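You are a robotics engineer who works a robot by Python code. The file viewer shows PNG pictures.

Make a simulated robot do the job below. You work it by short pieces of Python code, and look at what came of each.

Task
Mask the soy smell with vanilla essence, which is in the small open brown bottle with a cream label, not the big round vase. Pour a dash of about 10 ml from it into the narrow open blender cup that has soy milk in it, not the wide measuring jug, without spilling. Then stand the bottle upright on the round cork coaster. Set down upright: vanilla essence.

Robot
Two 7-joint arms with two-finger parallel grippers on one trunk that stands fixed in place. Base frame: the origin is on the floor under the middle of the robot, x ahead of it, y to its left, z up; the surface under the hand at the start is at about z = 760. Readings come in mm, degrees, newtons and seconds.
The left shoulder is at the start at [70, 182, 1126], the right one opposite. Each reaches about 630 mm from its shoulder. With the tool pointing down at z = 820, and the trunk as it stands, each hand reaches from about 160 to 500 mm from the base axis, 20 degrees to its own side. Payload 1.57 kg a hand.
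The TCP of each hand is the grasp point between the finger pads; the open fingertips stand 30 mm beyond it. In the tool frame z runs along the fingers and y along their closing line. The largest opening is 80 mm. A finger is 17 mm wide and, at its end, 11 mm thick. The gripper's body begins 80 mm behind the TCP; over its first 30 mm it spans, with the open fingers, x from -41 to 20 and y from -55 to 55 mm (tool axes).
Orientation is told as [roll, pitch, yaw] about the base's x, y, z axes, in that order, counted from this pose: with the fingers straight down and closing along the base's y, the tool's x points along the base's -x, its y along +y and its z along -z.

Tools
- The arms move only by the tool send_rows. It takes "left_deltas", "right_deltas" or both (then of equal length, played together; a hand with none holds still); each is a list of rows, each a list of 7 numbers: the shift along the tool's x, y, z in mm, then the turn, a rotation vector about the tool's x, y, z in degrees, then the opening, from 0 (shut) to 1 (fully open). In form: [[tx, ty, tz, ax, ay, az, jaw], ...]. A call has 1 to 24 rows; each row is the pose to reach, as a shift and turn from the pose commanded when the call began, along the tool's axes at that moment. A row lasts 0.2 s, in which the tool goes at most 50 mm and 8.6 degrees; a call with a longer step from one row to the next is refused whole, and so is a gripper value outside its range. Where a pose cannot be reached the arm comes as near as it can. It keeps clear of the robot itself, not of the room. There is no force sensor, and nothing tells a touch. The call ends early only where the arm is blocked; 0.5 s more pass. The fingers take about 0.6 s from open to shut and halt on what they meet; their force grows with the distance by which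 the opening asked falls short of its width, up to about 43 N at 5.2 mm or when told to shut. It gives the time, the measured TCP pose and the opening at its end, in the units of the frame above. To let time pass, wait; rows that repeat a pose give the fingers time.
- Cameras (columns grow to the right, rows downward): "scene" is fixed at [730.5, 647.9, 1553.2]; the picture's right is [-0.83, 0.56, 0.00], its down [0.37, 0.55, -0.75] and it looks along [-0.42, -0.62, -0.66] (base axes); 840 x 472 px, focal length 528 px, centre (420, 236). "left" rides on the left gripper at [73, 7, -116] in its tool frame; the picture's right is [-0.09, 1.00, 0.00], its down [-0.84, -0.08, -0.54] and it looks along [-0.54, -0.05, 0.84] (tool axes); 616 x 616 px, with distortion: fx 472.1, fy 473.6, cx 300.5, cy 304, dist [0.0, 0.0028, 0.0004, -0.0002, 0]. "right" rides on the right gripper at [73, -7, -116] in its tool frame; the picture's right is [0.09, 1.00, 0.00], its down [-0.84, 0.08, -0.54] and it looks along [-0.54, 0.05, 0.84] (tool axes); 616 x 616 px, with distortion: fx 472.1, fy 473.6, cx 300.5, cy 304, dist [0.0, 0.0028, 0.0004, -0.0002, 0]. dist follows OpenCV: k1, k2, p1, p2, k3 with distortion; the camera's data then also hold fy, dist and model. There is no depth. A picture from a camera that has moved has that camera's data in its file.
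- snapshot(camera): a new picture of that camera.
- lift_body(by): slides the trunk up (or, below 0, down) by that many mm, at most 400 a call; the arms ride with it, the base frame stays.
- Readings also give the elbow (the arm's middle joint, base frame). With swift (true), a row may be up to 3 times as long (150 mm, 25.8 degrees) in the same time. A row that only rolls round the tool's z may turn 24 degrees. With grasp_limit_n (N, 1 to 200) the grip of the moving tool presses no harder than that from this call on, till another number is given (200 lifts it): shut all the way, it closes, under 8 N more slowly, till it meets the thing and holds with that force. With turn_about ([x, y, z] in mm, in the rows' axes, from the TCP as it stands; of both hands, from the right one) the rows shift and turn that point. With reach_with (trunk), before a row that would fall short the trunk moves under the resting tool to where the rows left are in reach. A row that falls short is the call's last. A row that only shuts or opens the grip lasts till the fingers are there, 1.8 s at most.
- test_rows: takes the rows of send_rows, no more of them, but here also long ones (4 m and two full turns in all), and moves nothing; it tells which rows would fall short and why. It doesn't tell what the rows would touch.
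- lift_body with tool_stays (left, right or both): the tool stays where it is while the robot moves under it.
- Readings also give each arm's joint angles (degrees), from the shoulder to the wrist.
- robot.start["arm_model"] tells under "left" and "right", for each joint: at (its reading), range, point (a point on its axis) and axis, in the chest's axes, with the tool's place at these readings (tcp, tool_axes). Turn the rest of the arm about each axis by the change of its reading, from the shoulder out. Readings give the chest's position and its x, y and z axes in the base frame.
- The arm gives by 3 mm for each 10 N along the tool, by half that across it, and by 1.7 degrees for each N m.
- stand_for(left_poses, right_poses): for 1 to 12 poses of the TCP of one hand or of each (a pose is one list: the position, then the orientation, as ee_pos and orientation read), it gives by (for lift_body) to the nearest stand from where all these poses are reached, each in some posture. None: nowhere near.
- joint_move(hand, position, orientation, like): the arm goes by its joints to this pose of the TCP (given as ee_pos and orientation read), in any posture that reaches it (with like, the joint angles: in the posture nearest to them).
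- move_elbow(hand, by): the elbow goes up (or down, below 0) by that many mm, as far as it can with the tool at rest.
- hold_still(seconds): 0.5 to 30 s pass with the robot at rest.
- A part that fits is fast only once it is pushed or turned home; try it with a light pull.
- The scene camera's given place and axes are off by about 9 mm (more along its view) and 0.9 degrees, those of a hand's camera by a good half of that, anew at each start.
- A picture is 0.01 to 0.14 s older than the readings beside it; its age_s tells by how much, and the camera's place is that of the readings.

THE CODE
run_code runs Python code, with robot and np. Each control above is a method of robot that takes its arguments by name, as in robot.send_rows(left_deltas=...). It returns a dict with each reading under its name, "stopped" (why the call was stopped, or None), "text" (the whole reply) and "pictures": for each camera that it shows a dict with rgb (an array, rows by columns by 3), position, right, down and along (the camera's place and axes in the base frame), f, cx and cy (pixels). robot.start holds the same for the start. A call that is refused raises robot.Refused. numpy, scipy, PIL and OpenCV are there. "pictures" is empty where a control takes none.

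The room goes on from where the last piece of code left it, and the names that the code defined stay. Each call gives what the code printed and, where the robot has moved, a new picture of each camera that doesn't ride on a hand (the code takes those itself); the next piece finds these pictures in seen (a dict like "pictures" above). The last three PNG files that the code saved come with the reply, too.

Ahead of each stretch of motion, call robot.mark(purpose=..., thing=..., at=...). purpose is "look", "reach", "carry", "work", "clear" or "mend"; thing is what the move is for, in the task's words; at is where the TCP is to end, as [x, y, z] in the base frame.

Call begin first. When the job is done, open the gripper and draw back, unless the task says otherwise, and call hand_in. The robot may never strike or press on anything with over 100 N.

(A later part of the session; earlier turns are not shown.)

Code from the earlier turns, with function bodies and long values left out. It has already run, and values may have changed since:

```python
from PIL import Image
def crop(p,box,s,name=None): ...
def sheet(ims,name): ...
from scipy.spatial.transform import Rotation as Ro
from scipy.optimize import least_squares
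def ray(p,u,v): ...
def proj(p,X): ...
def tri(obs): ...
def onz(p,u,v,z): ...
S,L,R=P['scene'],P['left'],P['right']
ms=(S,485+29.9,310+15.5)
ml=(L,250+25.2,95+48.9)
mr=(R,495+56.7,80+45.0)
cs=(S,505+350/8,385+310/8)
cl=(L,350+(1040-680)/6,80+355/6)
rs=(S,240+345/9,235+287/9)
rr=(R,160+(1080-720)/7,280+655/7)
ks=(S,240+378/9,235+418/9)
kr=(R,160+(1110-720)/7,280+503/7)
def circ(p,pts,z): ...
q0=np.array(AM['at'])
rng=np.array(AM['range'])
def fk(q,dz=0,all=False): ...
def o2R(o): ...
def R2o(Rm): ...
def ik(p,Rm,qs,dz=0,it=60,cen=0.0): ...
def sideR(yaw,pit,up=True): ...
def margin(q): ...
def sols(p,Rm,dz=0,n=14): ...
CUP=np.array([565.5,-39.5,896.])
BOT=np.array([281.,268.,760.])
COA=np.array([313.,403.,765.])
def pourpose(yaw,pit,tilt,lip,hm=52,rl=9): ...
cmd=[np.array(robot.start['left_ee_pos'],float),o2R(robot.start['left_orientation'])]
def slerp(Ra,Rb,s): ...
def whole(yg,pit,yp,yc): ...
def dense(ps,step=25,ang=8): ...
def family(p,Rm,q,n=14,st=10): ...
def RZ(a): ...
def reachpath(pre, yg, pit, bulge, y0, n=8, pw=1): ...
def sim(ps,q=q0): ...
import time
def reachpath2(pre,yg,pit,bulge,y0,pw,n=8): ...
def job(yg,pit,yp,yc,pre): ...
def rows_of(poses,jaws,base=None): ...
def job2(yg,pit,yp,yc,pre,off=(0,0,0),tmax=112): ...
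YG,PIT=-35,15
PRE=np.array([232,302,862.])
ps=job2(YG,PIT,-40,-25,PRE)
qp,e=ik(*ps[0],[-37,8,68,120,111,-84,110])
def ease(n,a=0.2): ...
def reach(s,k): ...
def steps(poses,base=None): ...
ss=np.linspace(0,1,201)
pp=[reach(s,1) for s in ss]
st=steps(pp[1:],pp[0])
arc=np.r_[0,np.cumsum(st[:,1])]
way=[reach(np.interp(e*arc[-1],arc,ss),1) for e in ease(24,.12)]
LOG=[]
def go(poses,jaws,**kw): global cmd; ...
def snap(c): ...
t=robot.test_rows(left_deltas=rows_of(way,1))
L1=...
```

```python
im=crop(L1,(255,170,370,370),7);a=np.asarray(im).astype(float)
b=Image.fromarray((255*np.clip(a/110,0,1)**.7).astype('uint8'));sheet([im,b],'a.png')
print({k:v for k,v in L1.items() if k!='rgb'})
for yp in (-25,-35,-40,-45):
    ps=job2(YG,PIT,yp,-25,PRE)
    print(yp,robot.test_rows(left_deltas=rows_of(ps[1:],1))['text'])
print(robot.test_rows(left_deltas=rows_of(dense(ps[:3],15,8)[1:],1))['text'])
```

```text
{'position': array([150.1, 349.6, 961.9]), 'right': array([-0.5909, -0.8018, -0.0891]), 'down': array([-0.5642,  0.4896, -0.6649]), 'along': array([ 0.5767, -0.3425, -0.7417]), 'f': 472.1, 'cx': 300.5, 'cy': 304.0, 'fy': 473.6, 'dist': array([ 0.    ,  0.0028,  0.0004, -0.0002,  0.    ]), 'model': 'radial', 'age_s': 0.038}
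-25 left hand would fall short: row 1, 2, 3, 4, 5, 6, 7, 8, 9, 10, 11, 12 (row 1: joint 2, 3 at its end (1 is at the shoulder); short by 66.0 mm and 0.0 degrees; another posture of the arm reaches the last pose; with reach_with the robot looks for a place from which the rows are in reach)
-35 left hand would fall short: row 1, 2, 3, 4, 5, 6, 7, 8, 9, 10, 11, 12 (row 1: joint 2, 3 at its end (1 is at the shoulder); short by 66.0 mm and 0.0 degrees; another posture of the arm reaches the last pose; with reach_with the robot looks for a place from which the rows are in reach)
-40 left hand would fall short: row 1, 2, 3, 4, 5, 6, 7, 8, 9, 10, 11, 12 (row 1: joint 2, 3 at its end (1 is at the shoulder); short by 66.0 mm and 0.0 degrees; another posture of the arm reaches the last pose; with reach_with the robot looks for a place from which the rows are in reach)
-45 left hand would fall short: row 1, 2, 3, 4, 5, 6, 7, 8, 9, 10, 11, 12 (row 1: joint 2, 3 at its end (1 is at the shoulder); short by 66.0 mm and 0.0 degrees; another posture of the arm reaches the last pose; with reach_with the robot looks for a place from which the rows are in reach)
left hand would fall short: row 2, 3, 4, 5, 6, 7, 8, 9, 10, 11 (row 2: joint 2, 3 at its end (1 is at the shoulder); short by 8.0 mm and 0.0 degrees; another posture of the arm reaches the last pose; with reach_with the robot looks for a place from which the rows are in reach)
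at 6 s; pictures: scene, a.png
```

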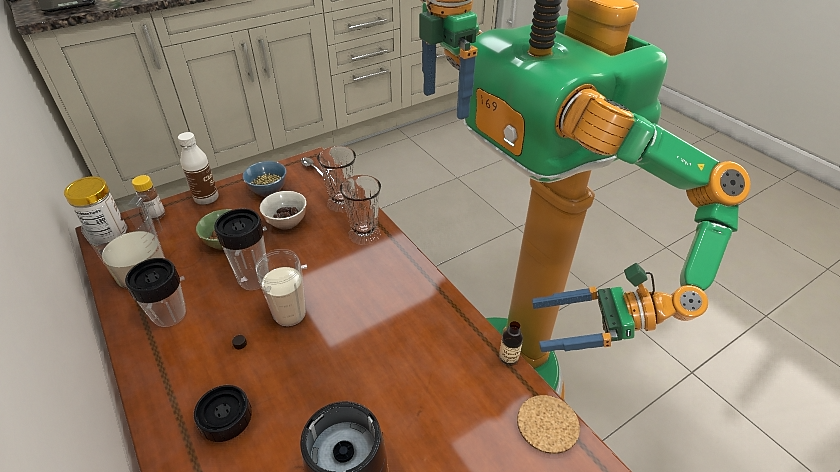

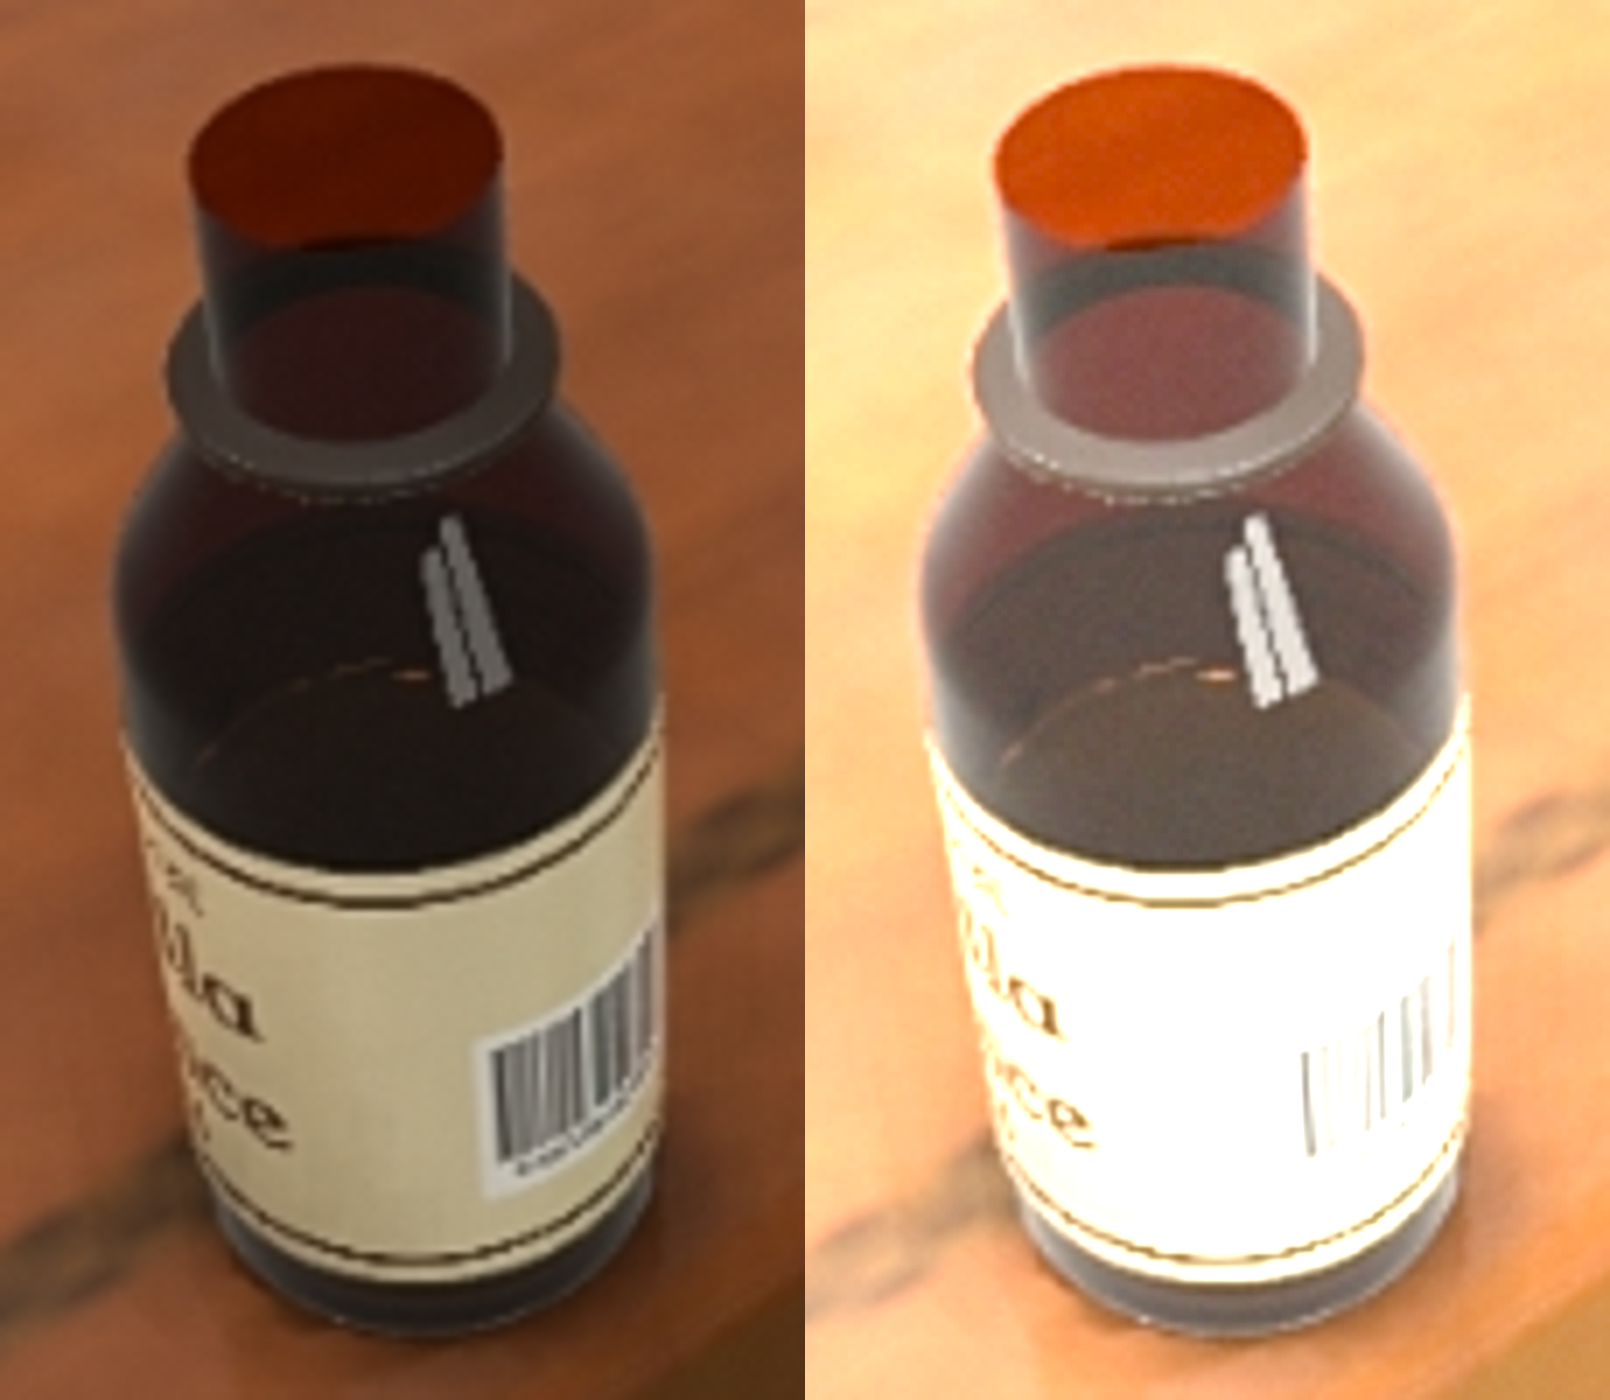

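```python
qn=np.array(LOG[-1]['left_joint angles']);print(fk(qn)[0])
def up(ps,X):return [(p+[0,0,X],Rm) for p,Rm in ps]
for X in (70,110,150,190):
  for yp in (-25,-35,-45):
    ps=up(job2(YG,PIT,yp,-25,PRE),X)
    Q,E=sim([tuple(cmd)]+ps[:9],qn)
    print(X,yp,Q[-1].round(),round(E),robot.test_rows(left_deltas=rows_of(ps,1))['text'][10:150])
for pre,yg in [(PRE,-35),(PRE+[0,0,40],-35),([215,275,880],-10)]:
  for name,qs in [('1',[-22,80,-80,94,-111,-85,-17]),('1f',[-22,80,-80,94,69,85,163]),('2',[-42,-1,57,94,117,-79,73])]:
    for qq in family(np.array(pre,float),sideR(yg,PIT),qs)[::2]:
        path=np.array([fk(qn+(qq-qn)*s)[0] for s in np.linspace(0,1,15)])
        print(pre,yg,name,qq.round(),'dev',np.linalg.norm(path-path[0],axis=1).max().round(),'zmin',path[:,2].min().round(),'mid',path[7].round())
```

```text
[230.5870407  298.11526304 863.68737387]
70 -25 [  85.    8. -120.   72.  158.   62.   18.] 73 would fall short: row 5, 6, 7, 8, 9, 10, 11, 12 (row 5: joint 3, 5 at its end (1 is at the shoulder); short by 97.0 mm and 12.0 degrees; ano
70 -35 [  96.    1. -147.   69.  158.   58.   48.] 121 is in reach
70 -45 [  94.    4. -147.   61.  139.   50.   63.] 142 would fall short: row 4, 5, 6, 13, 14, 15 (row 4: joint 3, 5 at its end (1 is at the shoulder); short by 82.0 mm and 2.0 degrees; another po
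110 -25 [  83.   14. -105.   78.  158.   59.    3.] 104 would fall short: row 4, 5, 6, 7, 8, 9, 10, 11, 12, 13 (row 4: joint 5 at its end (1 is at the shoulder); short by 58.0 mm and 1.0 degrees; 
110 -35 [ 105.    2. -147.   76.  163.   56.   47.] 148 would fall short: row 4, 5, 6, 7, 8, 9, 10, 11, 12 (row 4: joint 5 at its end (1 is at the shoulder); short by 56.0 mm and 0.0 degrees; anot
110 -45 [ 53.  13. -48.  68.  -3.  -8. 115.] 32 would fall short: row 4, 5, 6, 7, 8, 9, 10, 11, 12, 13 (row 4: the arm can't take that pose from this posture; short by 59.0 mm and 1.0 degr
150 -25 [-66. 147.  60.  98. 164.  72.  10.] 240 would fall short: row 1, 5, 6, 7, 8, 9, 10, 11, 12 (row 1: joint 2, 5 at its end (1 is at the shoulder); short by 10.0 mm and 0.0 degrees; a
150 -35 [-66. 147.  54.  91. 161.  55.  25.] 174 would fall short: row 1, 5, 6, 7, 8, 9, 10, 11, 12 (row 1: joint 2, 5 at its end (1 is at the shoulder); short by 10.0 mm and 0.0 degrees; a
150 -45 [-66. 147.  51.  83. 144.  43.  42.] 164 would fall short: row 1, 5, 6, 7, 8, 9, 10, 11, 12 (row 1: joint 2, 5 at its end (1 is at the shoulder); short by 10.0 mm and 0.0 degrees; a
190 -25 [-66. 147.  68.  98. 164.  68.   0.] 252 would fall short: row 1, 5, 6, 7, 8, 9, 10, 11, 12 (row 1: joint 2, 5 at its end (1 is at the shoulder); short by 48.0 mm and 0.0 degrees; a
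190 -35 [-66. 147.  61.  90. 164.  49.  15.] 158 would fall short: row 1, 5, 6, 7, 8, 9, 10, 11, 12 (row 1: joint 2, 5 at its end (1 is at the shoulder); short by 48.0 mm and 0.0 degrees; a
190 -45 [-66. 147.  57.  82. 149.  34.  35.] 133 would fall short: row 1, 5, 6, 7, 8, 9, 10, 11, 12 (row 1: joint 2, 5 at its end (1 is at the shoulder); short by 48.0 mm and 0.0 degrees; a
[232. 302. 862.] -35 1 [  58.   96. -144.   95. -131.  -71.    2.] dev 385.0 zmin 740.0 mid [  0. 606. 836.]
[232. 302. 862.] -35 1 [  28.   94. -118.   95. -127.  -74.   -1.] dev 410.0 zmin 755.0 mid [ -5. 633. 886.]
[232. 302. 862.] -35 1 [  -1.   93.  -90.   95. -125.  -75.   -2.] dev 430.0 zmin 771.0 mid [  5. 656. 935.]
[232. 302. 862.] -35 1 [ -30.   94.  -63.   95. -123.  -77.   -3.] dev 443.0 zmin 786.0 mid [ 26. 674. 980.]
[232. 302. 862.] -35 1 [ -60.   96.  -37.   95. -119.  -80.   -5.] dev 455.0 zmin 795.0 mid [  50.  684. 1023.]
[232. 302. 862.] -35 1f [-22.  94. -70.  95.  57.  77. 172.] dev 266.0 zmin 807.0 mid [198. 562. 863.]
[232. 302. 862.] -35 2 [-62.  37.  35.  95. 151. -60.  61.] dev 160.0 zmin 862.0 mid [307. 228. 900.]
[232. 302. 862.] -35 2 [-48.  22.  47.  95. 127. -74.  78.] dev 192.0 zmin 862.0 mid [325. 204. 923.]
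[232. 302. 862.] -35 2 [-31.  10.  63.  95. 107. -93.  88.] dev 222.0 zmin 862.0 mid [344. 193. 966.]
[232. 302. 902.] -35 1 [  70.  116. -137.  105. -153.  -58.   20.] dev 363.0 zmin 734.0 mid [ 35. 603. 838.]
[232. 302. 902.] -35 1 [  42.  108. -122.  105. -137.  -66.    7.] dev 390.0 zmin 749.0 mid [  4. 616. 868.]
[232. 302. 902.] -35 1 [  12.  104. -100.  105. -128.  -73.    1.] dev 419.0 zmin 764.0 mid [-12. 635. 917.]
[232. 302. 902.] -35 1 [ -19.  104.  -77.  105. -121.  -80.   -4.] dev 446.0 zmin 782.0 mid [-17. 653. 972.]
[232. 302. 902.] -35 1 [ -49.  108.  -55.  105. -113.  -89.   -9.] dev 475.0 zmin 793.0 mid [ -21.  662. 1034.]
[232. 302. 902.] -35 1f [-33. 106. -67. 105.  62.  83. 172.] dev 274.0 zmin 811.0 mid [178. 566. 886.]
[232. 302. 902.] -35 2 [-62.  29.  48. 105. 140. -64.  77.] dev 192.0 zmin 864.0 mid [307. 192. 920.]
[232. 302. 902.] -35 2 [-44.  17.  59. 105. 119. -81.  92.] dev 220.0 zmin 864.0 mid [321. 176. 952.]
[232. 302. 902.] -35 2 [ -23.    8.   74.  105.  103. -104.  101.] dev 246.0 zmin 864.0 mid [ 335.  178. 1000.]
[215, 275, 880] -10 1 [  32.   91. -137.  123.  -99.  -84.  -35.] dev 352.0 zmin 761.0 mid [-36. 524. 819.]
[215, 275, 880] -10 1 [   3.   91. -109.  123.  -99.  -85.  -35.] dev 367.0 zmin 774.0 mid [-29. 557. 858.]
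[215, 275, 880] -10 1 [-25.  91. -81. 123. -99. -86. -35.] dev 376.0 zmin 787.0 mid [-10. 585. 895.]
[215, 275, 880] -10 1 [-54.  91. -53. 123. -98. -86. -35.] dev 379.0 zmin 800.0 mid [ 18. 605. 926.]
[215, 275, 880] -10 1f [  32.   91. -137.  123.   81.   84.  145.] dev 158.0 zmin 772.0 mid [184. 421. 779.]
[215, 275, 880] -10 1f [   3.   91. -109.  123.   81.   85.  145.] dev 174.0 zmin 791.0 mid [186. 450. 801.]
[215, 275, 880] -10 1f [-25.  91. -81. 123.  81.  86. 145.] dev 187.0 zmin 808.0 mid [197. 469. 822.]
[215, 275, 880] -10 1f [-54.  91. -53. 123.  82.  86. 145.] dev 197.0 zmin 822.0 mid [214. 479. 839.]
[215, 275, 880] -10 2 [-59.  -9.  48. 123. 118. -54.  83.] dev 301.0 zmin 864.0 mid [286.  74. 930.]
at 6 s; pictures: scene
```

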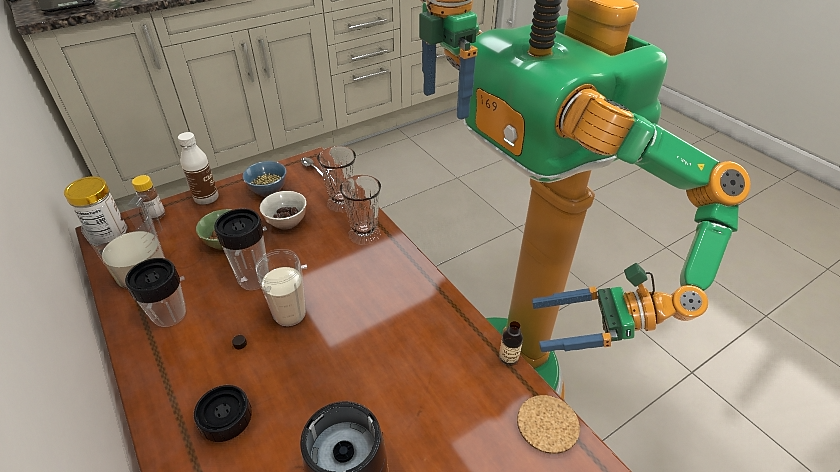

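```python
def box(x,y,z,n=5):return np.array(np.meshgrid(*[np.linspace(a,b,max(2,int(abs(b-a)/8)+1)) for a,b in (x,y,z)])).reshape(3,-1).T
def hand_pts(g=40):
    return np.r_[box((-9,9),(g,g+12),(-10,30)),box((-9,9),(-g-12,-g),(-10,30)),box((-12,12),(g,g+18),(-80,-10)),box((-12,12),(-g-18,-g),(-80,-10)),box((-41,20),(-58,58),(-110,-80)),box((-42,42),(-42,42),(-240,-110)),box((50,95),(-15,30),(-140,-105))]
HP=hand_pts()
def cyl_d(X,c,r,top):
    dr=np.linalg.norm(X[:,:2]-c[:2],axis=1)-r;dz=X[:,2]-top
    return np.where((dr<0)&(dz<0),np.maximum(dr,dz),np.hypot(np.maximum(dr,0),np.maximum(dz,0))).min()
def clear(p,Rm):
    X=HP@Rm.T+p
    return min(cyl_d(X,BOT,18,830),cyl_d(X,BOT,12,850)),np.hypot(np.maximum(255-X[:,0],0),np.maximum(X[:,2]-765,0)).min()
print('now',clear(*fk(qn)))
for pre in ([232,302,862],[215,320,880],[215,320,920],[240,300,900],[250,300,930],[225,340,900]):
 for yg in (-35,-50):
    for qq in family(np.array(pre,float),sideR(yg,PIT),[-50,20,50,94,130,-70,73])[:3]:
        F=[fk(qn+(qq-qn)*s) for s in np.linspace(0,1,31)];path=np.array([f[0] for f in F]);C=np.array([clear(*f) for f in F])
        u=path[-1]-path[0];tt=np.clip((path-path[0])@u/max(u@u,1e-6),0,1);dev=np.linalg.norm(path-path[0]-tt[:,None]*u,axis=1).max()
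        print(pre,yg,qq.round(),'dev',dev.round(),'len',np.linalg.norm(np.diff(path,axis=0),axis=1).sum().round(),'clear',C.min(0).round(),'mid',path[15].round())
```

```text
now (np.float64(34.56669190162302), np.float64(82.13279686681813))
[232, 302, 862] -35 [-57.  31.  39.  95. 141. -65.  69.] dev 173.0 len 498.0 clear [11. 81.] mid [314. 217. 907.]
[232, 302, 862] -35 [-50.  24.  46.  95. 129. -72.  76.] dev 189.0 len 520.0 clear [17. 81.] mid [323. 206. 920.]
[232, 302, 862] -35 [-42.  17.  53.  95. 118. -81.  83.] dev 205.0 len 541.0 clear [27. 81.] mid [332. 197. 938.]
[232, 302, 862] -50 [-57.  52.  28.  81. 155. -74.  56.] dev 103.0 len 405.0 clear [10. 79.] mid [296. 291. 909.]
[232, 302, 862] -50 [-50.  44.  34.  81. 142. -79.  65.] dev 121.0 len 425.0 clear [12. 80.] mid [307. 278. 915.]
[232, 302, 862] -50 [-43.  37.  41.  81. 131. -85.  72.] dev 139.0 len 445.0 clear [15. 81.] mid [317. 266. 926.]
[215, 320, 880] -35 [-61.  32.  45.  93. 144. -69.  69.] dev 165.0 len 503.0 clear [21. 82.] mid [311. 218. 914.]
[215, 320, 880] -35 [-53.  25.  51.  93. 132. -76.  77.] dev 182.0 len 524.0 clear [32. 82.] mid [321. 209. 928.]
[215, 320, 880] -35 [-44.  19.  58.  93. 122. -85.  84.] dev 198.0 len 542.0 clear [35. 82.] mid [330. 202. 947.]
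[215, 320, 880] -50 [-55.  45.  40.  79. 145. -83.  64.] dev 115.0 len 431.0 clear [22. 82.] mid [303. 279. 922.]
[215, 320, 880] -50 [-47.  38.  46.  79. 133. -90.  72.] dev 133.0 len 449.0 clear [29. 82.] mid [314. 269. 934.]
[215, 320, 880] -50 [-38.  32.  53.  79. 122. -98.  78.] dev 152.0 len 465.0 clear [34. 82.] mid [324. 262. 950.]
[215, 320, 920] -35 [-59.  25.  58. 102. 136. -75.  84.] dev 198.0 len 534.0 clear [35. 82.] mid [312. 188. 940.]
[215, 320, 920] -35 [-49.  20.  63. 102. 126. -84.  91.] dev 211.0 len 548.0 clear [35. 82.] mid [320. 183. 959.]
[215, 320, 920] -35 [-38.  16.  70. 102. 117. -94.  98.] dev 221.0 len 559.0 clear [35. 82.] mid [326. 183. 981.]
[215, 320, 920] -50 [-54.  39.  54.  89. 137. -88.  79.] dev 151.0 len 454.0 clear [35. 82.] mid [308. 245. 944.]
[215, 320, 920] -50 [-43.  33.  59.  89. 127. -97.  87.] dev 165.0 len 465.0 clear [35. 82.] mid [317. 240. 961.]
[215, 320, 920] -50 [ -32.   28.   65.   89.  117. -106.   93.] dev 177.0 len 475.0 clear [35. 82.] mid [324. 238. 981.]
[240, 300, 900] -35 [-63.  32.  46. 105. 142. -61.  76.] dev 178.0 len 508.0 clear [35. 82.] mid [307. 197. 916.]
[240, 300, 900] -35 [-54.  25.  50. 105. 131. -68.  84.] dev 191.0 len 526.0 clear [35. 82.] mid [314. 187. 929.]
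[240, 300, 900] -35 [-45.  19.  56. 105. 121. -78.  91.] dev 202.0 len 543.0 clear [35. 82.] mid [322. 179. 946.]
[240, 300, 900] -50 [-57.  45.  42.  91. 145. -75.  72.] dev 127.0 len 429.0 clear [35. 82.] mid [304. 255. 924.]
[240, 300, 900] -50 [-48.  38.  47.  91. 133. -82.  80.] dev 141.0 len 443.0 clear [35. 82.] mid [312. 244. 935.]
[240, 300, 900] -50 [-38.  31.  52.  91. 123. -91.  87.] dev 154.0 len 457.0 clear [35. 82.] mid [321. 236. 950.]
[250, 300, 930] -35 [-57.  27.  55. 111. 132. -66.  91.] dev 187.0 len 530.0 clear [35. 82.] mid [312. 179. 938.]
[250, 300, 930] -35 [-47.  21.  59. 111. 122. -75.  99.] dev 196.0 len 544.0 clear [35. 82.] mid [318. 173. 954.]
[250, 300, 930] -35 [-36.  16.  64. 111. 114. -86. 104.] dev 203.0 len 554.0 clear [35. 82.] mid [323. 169. 974.]
[250, 300, 930] -50 [-61.  47.  49.  96. 146. -73.  78.] dev 129.0 len 437.0 clear [35. 82.] mid [305. 244. 934.]
[250, 300, 930] -50 [-51.  40.  51.  96. 136. -80.  86.] dev 139.0 len 446.0 clear [35. 82.] mid [312. 236. 945.]
[250, 300, 930] -50 [-40.  34.  55.  97. 125. -89.  93.] dev 148.0 len 456.0 clear [35. 82.] mid [319. 228. 960.]
[225, 340, 900] -35 [-62.  36.  49.  91. 146. -71.  72.] dev 160.0 len 501.0 clear [35. 82.] mid [318. 232. 925.]
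[225, 340, 900] -35 [-53.  30.  54.  91. 135. -77.  81.] dev 177.0 len 519.0 clear [35. 82.] mid [327. 224. 939.]
[225, 340, 900] -35 [-44.  25.  60.  91. 124. -86.  87.] dev 194.0 len 535.0 clear [35. 82.] mid [336. 218. 957.]
[225, 340, 900] -50 [-55.  50.  43.  75. 148. -86.  67.] dev 114.0 len 428.0 clear [35. 82.] mid [307. 295. 935.]
[225, 340, 900] -50 [-46.  43.  48.  75. 136. -92.  75.] dev 134.0 len 443.0 clear [35. 82.] mid [318. 287. 946.]
[225, 340, 900] -50 [-37.  38.  55.  75. 124. -99.  81.] dev 153.0 len 458.0 clear [35. 82.] mid [328. 281. 962.]
at 6 s; pictures: none, as the robot has not moved
```

```python
def job3(yg,pit,zc,ym,yp,yc,jit=np.zeros(3)):
    Rg=sideR(yg,pit);g=BOT+[0,0,40]+jit
    ps=[(g-Rg[:,2]*55*np.array([1,1,0]),Rg),(g,Rg),(g+[10,-5,60],Rg),(np.array([345,235,zc-25.])+jit,sideR((yg+ym)/2,pit)),(np.array([450,150,zc])+jit,sideR(ym,pit))]
    for t in (20,50,75,95,108,60,20):ps.append(pourpose(yp,pit,t,CUP+jit+[5,5,20+max(0,60-t)*1.5]))
    ps+=[(np.array([450,190,930.]),sideR((yc+yp)/2,pit)),(COA+[0,0,90],sideR(yc,pit)),(COA+[0,0,40],sideR(yc,pit)),(COA+[0,0,90]-sideR(yc,pit)[:,2]*70,sideR(yc,pit))]
    return ps
t0=time.time();RES=[]
for X in (66,100):
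 for pit in (15,28):
  for zc in (940,1000):
   for ym,yp in ((-35,-35),(-45,-42),(-10,-25)):
    ps=up(job3(-35,pit,zc,ym,yp,-25),X)
    Q,E=sim([tuple(cmd)]+ps[:10],qn)
    tx=robot.test_rows(left_deltas=rows_of(ps,1))['text']
    print(X,pit,zc,ym,yp,Q[-1].round(),round(E),tx[10:140])
print(time.time()-t0)
```

```text
66 15 940 -35 -35 [  96.    1. -147.   68.  159.   57.   51.] 27 would fall short: row 2, 14, 15, 16 (row 2: joint 2, 3 at its end (1 is at the shoulder); short by 7.0 mm and 0.0 degrees; another
66 15 940 -45 -42 [  89.   10. -133.   63.  138.   46.   52.] 37 would fall short: row 2, 5, 6, 14, 15, 16 (row 2: joint 2, 3 at its end (1 is at the shoulder); short by 7.0 mm and 0.0 degrees; a
66 15 940 -10 -25 [  78.   11. -110.   71.  154.   59.   15.] 75 would fall short: row 2, 5, 6, 7, 8, 9, 10, 12, 13, 14, 15, 16 (row 2: joint 2, 3 at its end (1 is at the shoulder); short by 7.0 
66 15 1000 -35 -35 [-66. 147.  42.  93. 154.  71.  39.] 264 would fall short: row 2, 6, 7, 8, 9, 10, 11, 12, 13 (row 2: joint 2, 3 at its end (1 is at the shoulder); short by 7.0 mm and 0.0 
66 15 1000 -45 -42 [  94.    4. -147.   63.  145.   51.   61.] 27 would fall short: row 2, 14, 15, 16 (row 2: joint 2, 3 at its end (1 is at the shoulder); short by 7.0 mm and 0.0 degrees; another
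66 15 1000 -10 -25 [-66. 147.  46.  99. 164.  86.  31.] 290 would fall short: row 2, 4, 5, 6, 7, 8, 9, 10, 11, 12, 13 (row 2: joint 2, 3 at its end (1 is at the shoulder); short by 7.0 mm an
66 28 940 -35 -35 [-66. 147.  45.  98. 164.  96.  33.] 334 would fall short: row 6, 7, 8, 9, 10, 11, 12, 13 (row 6: joint 2, 5 at its end (1 is at the shoulder); short by 139.0 mm and 13.0 
66 28 940 -45 -42 [ 44.   1. -44.  61. -72. -22. 172.] 24 is in reach
66 28 940 -10 -25 [-66. 147.  52. 103. 164. 115.  26.] 388 would fall short: row 4, 5, 6, 7, 8, 9, 10, 11, 12, 13 (row 4: joint 4 at its end (1 is at the shoulder); short by 14.0 mm and 2.0
66 28 1000 -35 -35 [-66. 147.  45.  98. 164.  96.  33.] 334 would fall short: row 6, 7, 8, 9, 10, 11, 12, 13 (row 6: joint 2, 5 at its end (1 is at the shoulder); short by 156.0 mm and 14.0 
66 28 1000 -45 -42 [ 44.   1. -44.  61. -72. -22. 172.] 18 would fall short: row 6, 7, 8, 9, 10, 11, 12, 13, 14, 15, 16 (row 6: joint 7 at its end (1 is at the shoulder); short by 222.0 mm 
66 28 1000 -10 -25 [-66. 147.  52. 103. 164. 115.  26.] 388 would fall short: row 4, 5, 6, 7, 8, 9, 10, 11, 12, 13 (row 4: joint 4 at its end (1 is at the shoulder); short by 44.0 mm and 4.0
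100 15 940 -35 -35 [-66. 147.  47.  92. 157.  64.  36.] 223 would fall short: row 6, 7, 8, 9, 10, 11, 12, 13 (row 6: joint 1, 2, 5 at its end (1 is at the shoulder); short by 81.0 mm and 8.0
100 15 940 -45 -42 [ 102.    5. -147.   70.  149.   50.   60.] 0 would fall short: row 14 (row 14: joint 3, 5 at its end (1 is at the shoulder); short by 265.0 mm and 9.0 degrees; another posture
100 15 940 -10 -25 [ 63.  14. -77.  77. 147.  50. -13.] 105 would fall short: row 4, 5, 6, 7, 8, 9, 10, 11, 12, 13, 14, 15, 16 (row 4: joint 4 at its end (1 is at the shoulder); short by 11.
100 15 1000 -35 -35 [-66. 147.  47.  92. 157.  64.  36.] 223 would fall short: row 6, 7, 8, 9, 10, 11, 12, 13 (row 6: joint 2, 5 at its end (1 is at the shoulder); short by 96.0 mm and 9.0 de
100 15 1000 -45 -42 [ 52.  13. -49.  70. -21. -12. 136.] 21 would fall short: row 13, 14 (row 13: joint 3, 5 at its end (1 is at the shoulder); short by 5.0 mm and 0.0 degrees; another postu
100 15 1000 -10 -25 [-66. 147.  52.  98. 164.  79.  24.] 253 would fall short: row 4, 5, 6, 7, 8, 9, 10, 11, 12, 13, 14, 15, 16 (row 4: joint 4 at its end (1 is at the shoulder); short by 44.
100 28 940 -35 -35 [-66. 147.  51.  97. 164.  88.  28.] 294 would fall short: row 6, 7, 8, 9, 10, 11, 12, 13 (row 6: joint 2, 5 at its end (1 is at the shoulder); short by 147.0 mm and 14.0 
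100 28 940 -45 -42 [ 54.   9. -61.  68. -49. -34. 169.] 17 would fall short: row 6 (row 6: joint 7 at its end (1 is at the shoulder); short by 209.0 mm and 19.0 degrees; another posture of 
100 28 940 -10 -25 [-66. 147.  56. 102. 164. 107.  20.] 359 would fall short: row 4, 5, 6, 7, 8, 9, 10, 11, 12, 13 (row 4: joint 4 at its end (1 is at the shoulder); short by 29.0 mm and 4.0
100 28 1000 -35 -35 [-66. 147.  51.  97. 164.  88.  28.] 294 would fall short: row 6, 7, 8, 9, 10, 11, 12, 13 (row 6: joint 2, 5 at its end (1 is at the shoulder); short by 163.0 mm and 15.0 
100 28 1000 -45 -42 [ 53.   8. -59.  68. -50. -32. 167.] 15 would fall short: row 6, 7, 8, 9, 10, 11, 12, 13, 14, 15, 16 (row 6: joint 3, 7 at its end (1 is at the shoulder); short by 113.0 
100 28 1000 -10 -25 [-66. 147.  56. 102. 164. 107.  20.] 373 would fall short: row 4, 5, 6, 7, 8, 9, 10, 11, 12, 13 (row 4: joint 4 at its end (1 is at the shoulder); short by 54.0 mm and 5.0
16.82582187652588
at 6 s; pictures: scene
```

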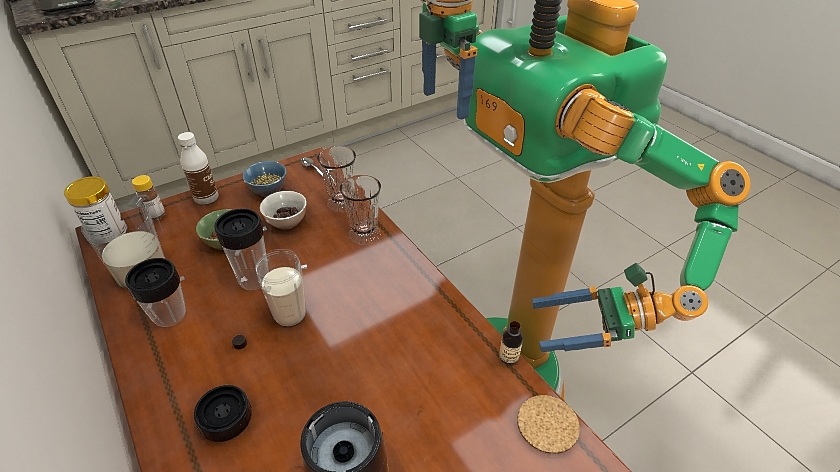

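```python
c1=lambda u,v:(255+u/7,170+v/7)
m1=(L1,*c1(346,157))
print(tri([m1,ml]),tri([m1,mr]),tri([m1,ms]),tri([m1,ml,mr,ms]))
mouth=[c1(*a) for a in [(188,165),(230,95),(360,64),(470,100),(502,155),(450,220),(330,251),(225,222)]]
base=[c1(*a) for a in [(215,1210),(270,1290),(440,1335),(580,1295),(650,1205)]]
for z in (846,849,852):print('mouth',z,circ(L1,mouth,z))
for z in (760,762):print('base',z,circ(L1,base,z))
TGT=np.array([240,305,900.])
qq,e=ik(TGT,sideR(-48,PIT),[-48,38,47,91,133,-82,80]);print(qq.round(),e)
for s in np.linspace(0,1,16):
    f=fk(qn+(qq-qn)*s);print(round(s,2),f[0].round(),np.round(clear(*f)))
for yp in (-36,-42):
    ps=job3(-45,15,930,-43,yp,-35);Q,E=sim([(TGT,sideR(-48,PIT))]+ps[1:],qq);print(yp,E,np.minimum(Q-rng[:,0],rng[:,1]-Q).min(0).round())
```

```text
(array([280.8, 266.2, 854.6]), [array([-6.1,  0. ]), array([-2.4, -1.6])]) (array([279. , 264. , 854.1]), [array([1.5, 0.7]), array([0.3, 0.6])]) (array([279. , 268.4, 853. ]), [array([-7.4,  7.8]), array([-1. , -2.2])]) (array([280.2, 267.2, 851.8]), [array([-6.4,  7.7]), array([-1.2, -3.3]), array([2.1, 1.8]), array([-2.1, -1.9])])
mouth 846 (array([289.9, 257.7,   9.4]), array([-0.1,  0.4, -0.1, -0.4,  0.2,  0.2,  0. , -0.3]))
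mouth 849 (array([286.3, 260. ,   9.2]), array([-0.1,  0.4, -0.1, -0.4,  0.2,  0.2,  0.1, -0.3]))
mouth 852 (array([282.7, 262.4,   8.9]), array([-0.1,  0.4, -0.1, -0.4,  0.2,  0.2,  0. , -0.2]))
base 760 (array([283.5, 262.6,  17.7]), array([-0. ,  0.1, -0.2,  0.2, -0.1]))
base 762 (array([282.2, 263.4,  17.5]), array([-0. ,  0.1, -0.3,  0.3, -0.1]))
[-48.  37.  47.  91. 133. -81.  80.] 6.774641991562104e-05
0.0 [231. 298. 864.] [35. 82.]
0.07 [223. 336. 882.] [ 55. 100.]
0.13 [229. 357. 904.] [ 71. 115.]
0.2 [245. 361. 922.] [ 78. 126.]
0.27 [265. 349. 934.] [ 73. 132.]
0.33 [285. 325. 938.] [ 60. 135.]
0.4 [301. 293. 938.] [ 51. 135.]
0.47 [312. 259. 937.] [ 53. 135.]
0.53 [317. 227. 935.] [ 68. 135.]
0.6 [319. 201. 935.] [ 79. 137.]
0.67 [319. 187. 936.] [ 68. 140.]
0.73 [317. 186. 935.] [ 60. 142.]
0.8 [312. 199. 931.] [ 54. 135.]
0.87 [300. 225. 922.] [ 53. 128.]
0.93 [277. 261. 910.] [ 56. 121.]
1.0 [240. 305. 900.] [ 47. 119.]
-36 21.769263298648873 [ 18.  13. 100.  10.   8.  15.   9.]
-42 21.384025830885715 [18. 26. 84. 10. 11. 15. 28.]
at 6 s; pictures: none, as the robot has not moved
```

```python
robot.mark(purpose='mend',thing='vanilla essence bottle (arm posture at joint ends)',at=TGT.tolist())
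Rt=sideR(-48,PIT)
try:
    r=robot.joint_move(hand='left',position=TGT.tolist(),orientation=R2o(Rt).tolist(),like=qq.tolist())
    print(r['text']);LOG.append(r);cmd=[TGT.copy(),Rt]
    L2=snap('left');Image.fromarray(L2['rgb']).resize((1232,1232),Image.BICUBIC).save('left.png')
except robot.Refused as e:print('refused',e)
```

```text
clock: 10.2
left_ee_pos: [240.2, 305.2, 898.8]
left_orientation: [0.4, 74.8, 132.3]
left_finger_gap: 79.9
left_joint angles: [-48.9, 36.7, 47.7, 92.5, 133.0, -80.8, 80.9]
left_elbow: [-43.7, 323.8, 1006.5]
right_ee_pos: [277.8, 32.0, 1187.7]
right_orientation: [0.1, 0.1, 0.0]
right_finger_gap: 80.3
right_joint angles: [144.3, -8.8, -93.2, 48.3, -39.3, 114.6, -112.7]
right_elbow: [196.8, -126.3, 1297.3]
trunk travel left (down, up): [-763.0, 177.0]
chest position: [2.3, 3.3, 1126.7]
chest axes: [[1.0, 0.0, -0.0009], [0.0, 1.0, -0.0021], [0.0009, 0.0021, 1.0]]
at 10 s; pictures: scene, left.png
```

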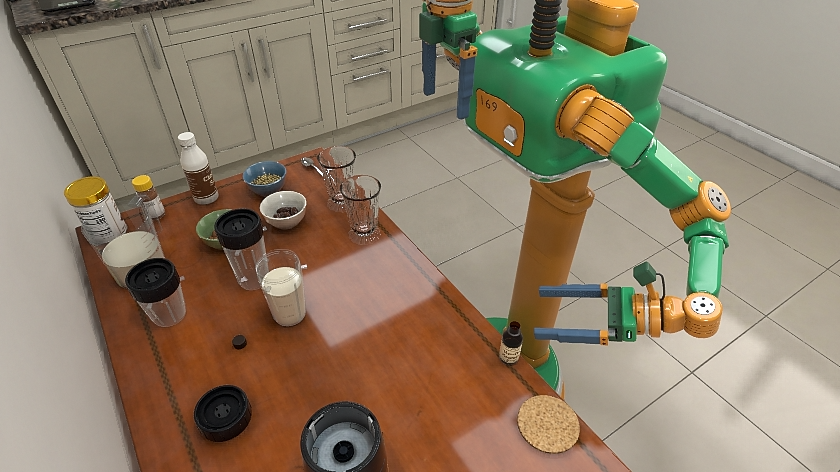

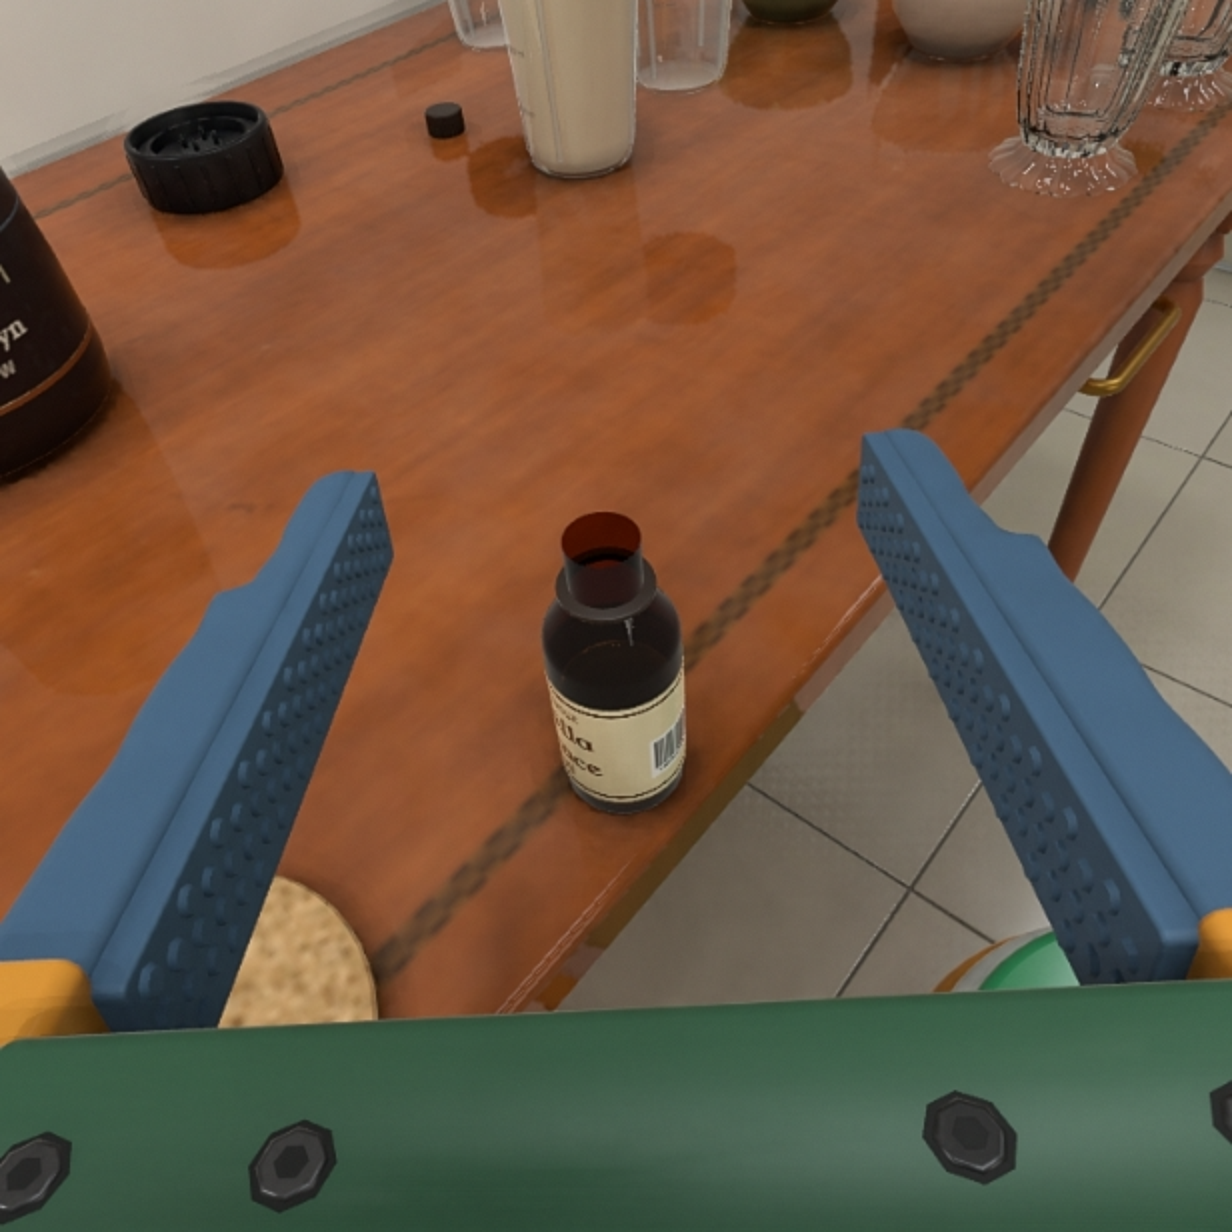

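```python
sheet([crop(L2,(260,245,355,415),7),crop(L2,(160,225,210,290),10),crop(L2,(415,205,465,270),10)],'a.png')
sheet([crop(L2,(200,40,245,80),10),crop(L1,(290,0,335,35),10),crop(S,(225,328,255,356),14),crop(L2,(55,40,150,115),6)],'b.png')
sheet([crop(S,(188,378,258,448),7),crop(L,(170,415,240,480),7),crop(R,(283,380,353,445),7)],'c.png')
```

```text
at 10 s; pictures: a.png, b.png, c.png
```

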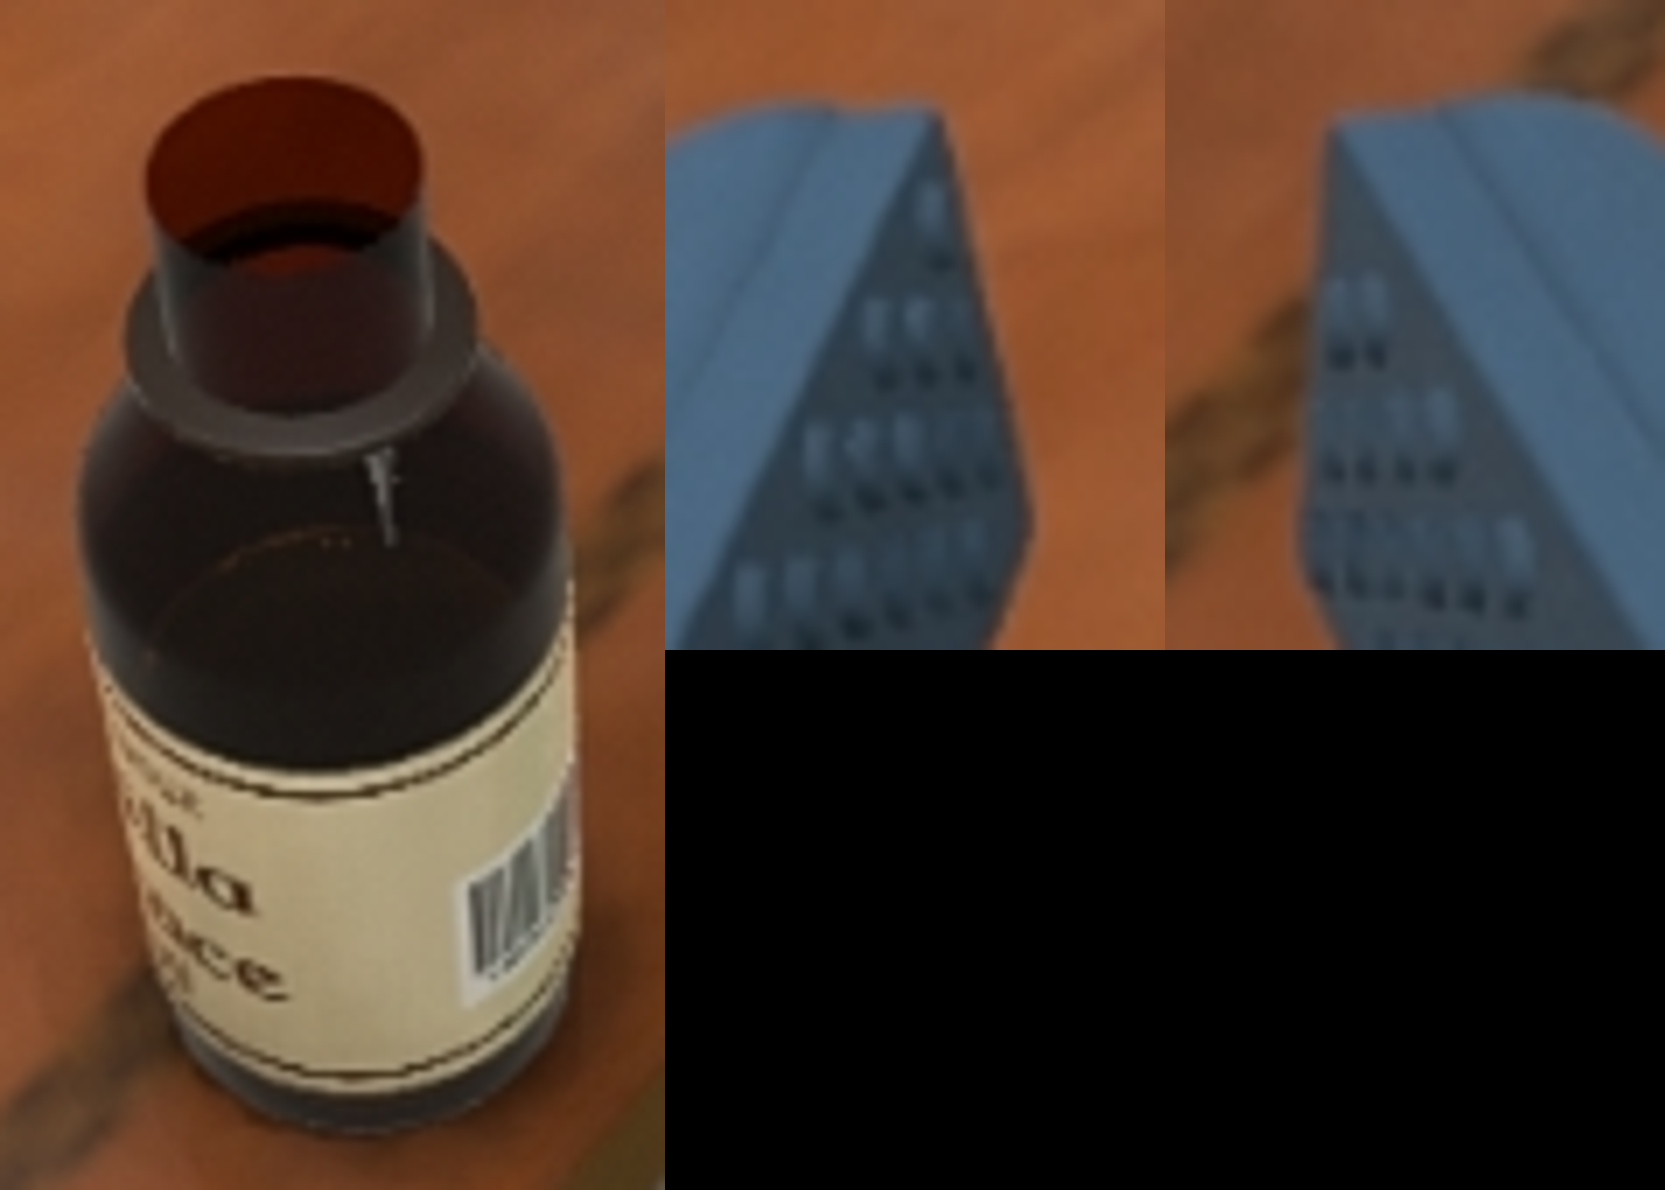

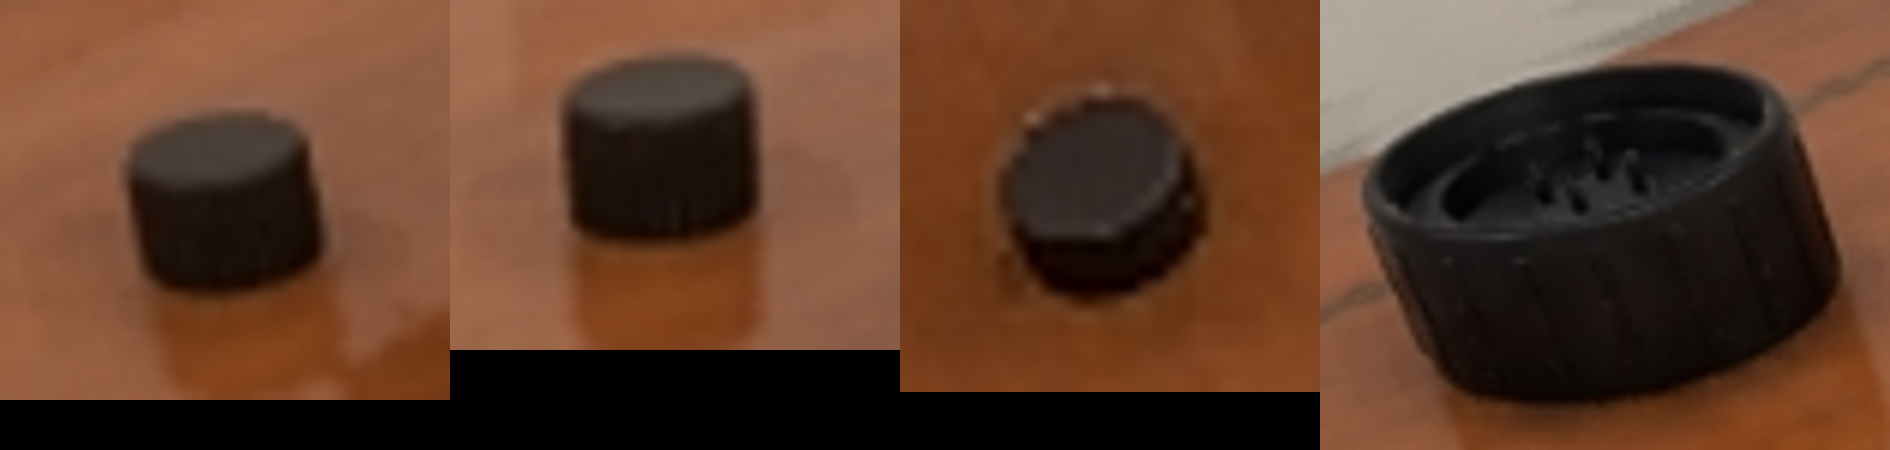

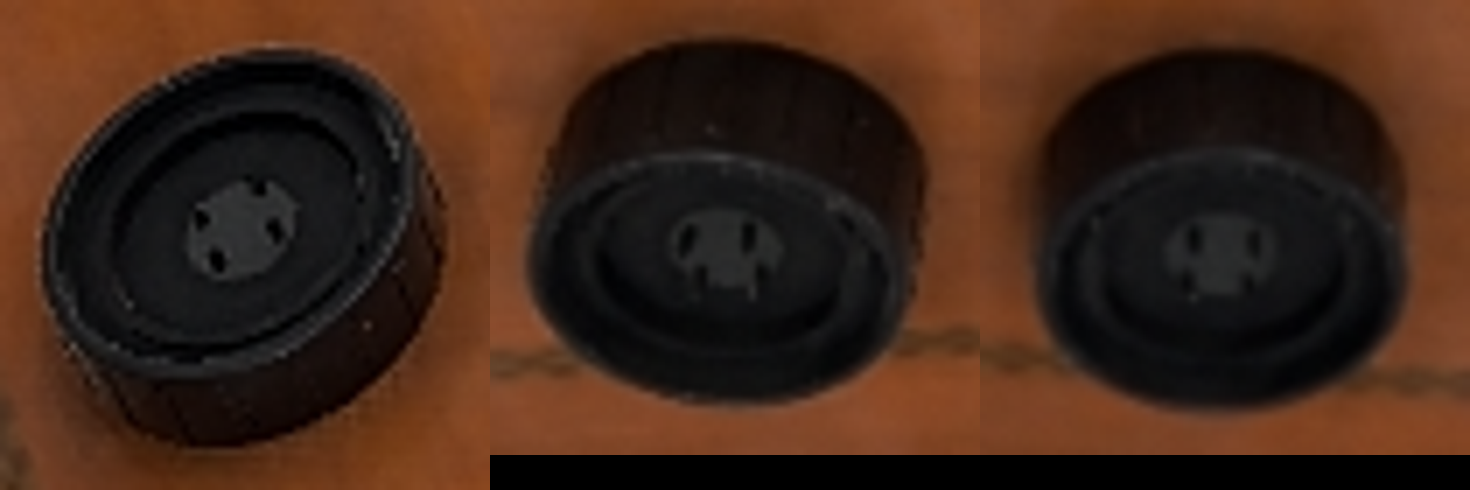

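```python
def adj(p,c):
    A=np.c_[p['right'],p['down'],p['along']];U,_,Vt=np.linalg.svd(A);A=U@Vt
    B=A@Ro.from_rotvec(np.radians(c[3:])).as_matrix();o=dict(p);o['position']=p['position']+A@c[:3];o['right'],o['down'],o['along']=B.T;return o
c2=lambda u,v:(260+u/7,245+v/7)
OBS={'mouth':[('S',S,ms[1:]),('L',L,ml[1:]),('R',R,mr[1:]),('L',L1,c1(346,157)),('L',L2,c2(284,173))],
'cap':[('L',L2,(221.8,55.2)),('L',L1,(311,8.9)),('S',S,(225+193/14,328+167/14))],
'lid':[('S',S,(188+231/7,378+213/7)),('L',L,(170+230/7,415+277/7)),('R',R,(283+242/7,380+279/7)),('L',L2,(55+257/6,40+152/6))],
'coa':[('S',S,cs[1:]),('L',L,cl[1:])],'rim':[('S',S,rs[1:]),('R',R,rr[1:])],'milk':[('S',S,ks[1:]),('R',R,kr[1:])]}
names=list(OBS);X0=np.array([tri([(p,*uv) for _,p,uv in OBS[n]])[0] for n in names])
r2=LOG[-1];p2=np.array(r2['left_ee_pos']);R2=o2R(r2['left_orientation'])
tips=[((187.5,236),(1,-1)),((196.8,278),(-1,-1)),((431.7,217.2),(1,1)),((428.2,260.5),(-1,1))]
base2=[c2(*a) for a in [(175,1010),(230,1090),(375,1135),(500,1095),(565,1010)]]
def onzf(p,u,v,z):
    o,d=ray(p,u,v);return o+d*(z-o[2])/d[2]
def resid(x):
    C={'S':x[:6],'L':x[6:12],'R':x[12:18]};X=x[18:36].reshape(-1,3);w,zt,tz,rb=x[36:]
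    e=[x[:3]/6,x[3:6]/.6,x[6:9]/3.5,x[9:12]/.35,x[12:15]/3.5,x[15:18]/.35,[(w-8.5)/.7,(zt-30)/1.5,(tz-760)/3,(X[3,2]-tz-5)/1.5]]
    for n,XX in zip(names,X):
        for k,p,uv in OBS[n]:e.append((proj(adj(p,C[k]),XX)[0]-uv)/.7)
    a=adj(L2,C['L'])
    for uv,(sx,sy) in tips:e.append((proj(a,p2+R2@[sx*w,sy*40,zt])[0]-uv)/1.2)
    for p,B in ((L1,base),(L2,base2)):
        a=adj(p,C['L']);e.append([(np.linalg.norm(onzf(a,u,v,tz+1)[:2]-X[0,:2])-rb)/.6 for u,v in B])
    return np.concatenate(e)
sol=least_squares(resid,np.r_[np.zeros(18),X0.ravel(),8.5,30,760,17.5]);x=sol.x
CAL={'S':x[:6],'L':x[6:12],'R':x[12:18]};print(CAL,x[36:]);PT=dict(zip(names,x[18:36].reshape(-1,3)));print(PT);print(sol.fun.round(1))
```

```text
{'S': array([-2.20681536, -1.86705515, -1.89762248, -0.05764017, -0.50932091,
       -0.64859942]), 'L': array([-3.04342571,  1.70492513,  1.10790219,  0.0487244 ,  0.13397786,
       -0.36305208]), 'R': array([-0.79663702,  1.07703912,  0.84309388, -0.3844493 , -0.18576224,
        0.15643216])} [  8.00193541  28.07910101 757.12925032  17.34189264]
{'mouth': array([284.68732743, 264.45826785, 849.97279565]), 'cap': array([678.00130929, -30.14795799, 771.66807357]), 'lid': array([747.95335883,  99.93470065, 791.10456786]), 'coa': array([313.96407693, 399.16945702, 761.15124881]), 'rim': array([574.11940266, -43.15638886, 894.24428759]), 'milk': array([573.7219253 , -44.13098617, 855.69117345])}
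[-0.4 -0.3 -0.3 -0.1 -0.8 -1.1 -0.9  0.5  0.3  0.1  0.4 -1.  -0.2  0.3
  0.2 -1.1 -0.5  0.4 -0.7 -1.3 -1.  -0.7 -0.6  0.7 -0.3 -0.5 -0.1 -0.
  0.1 -1.  -0.5  1.1 -0.4 -0.1  0.8 -0.3  0.2  0.9  0.1 -0.6  0.3 -0.4
 -0.5  0.6 -0.3  0.4  0.8 -0.4 -0.1  0.5 -0.4 -0.3  0.2 -0.2 -0.3 -0.2
  0.2 -0.2  0.2  0.3  0.7  0.2 -0.8 -0.4 -0.3  0.1  1.   1.1  0.1  0.6
 -0.1 -0.4 -0.7 -0.9 -0.3 -0.2]
at 10 s; pictures: none, as the robot has not moved
```

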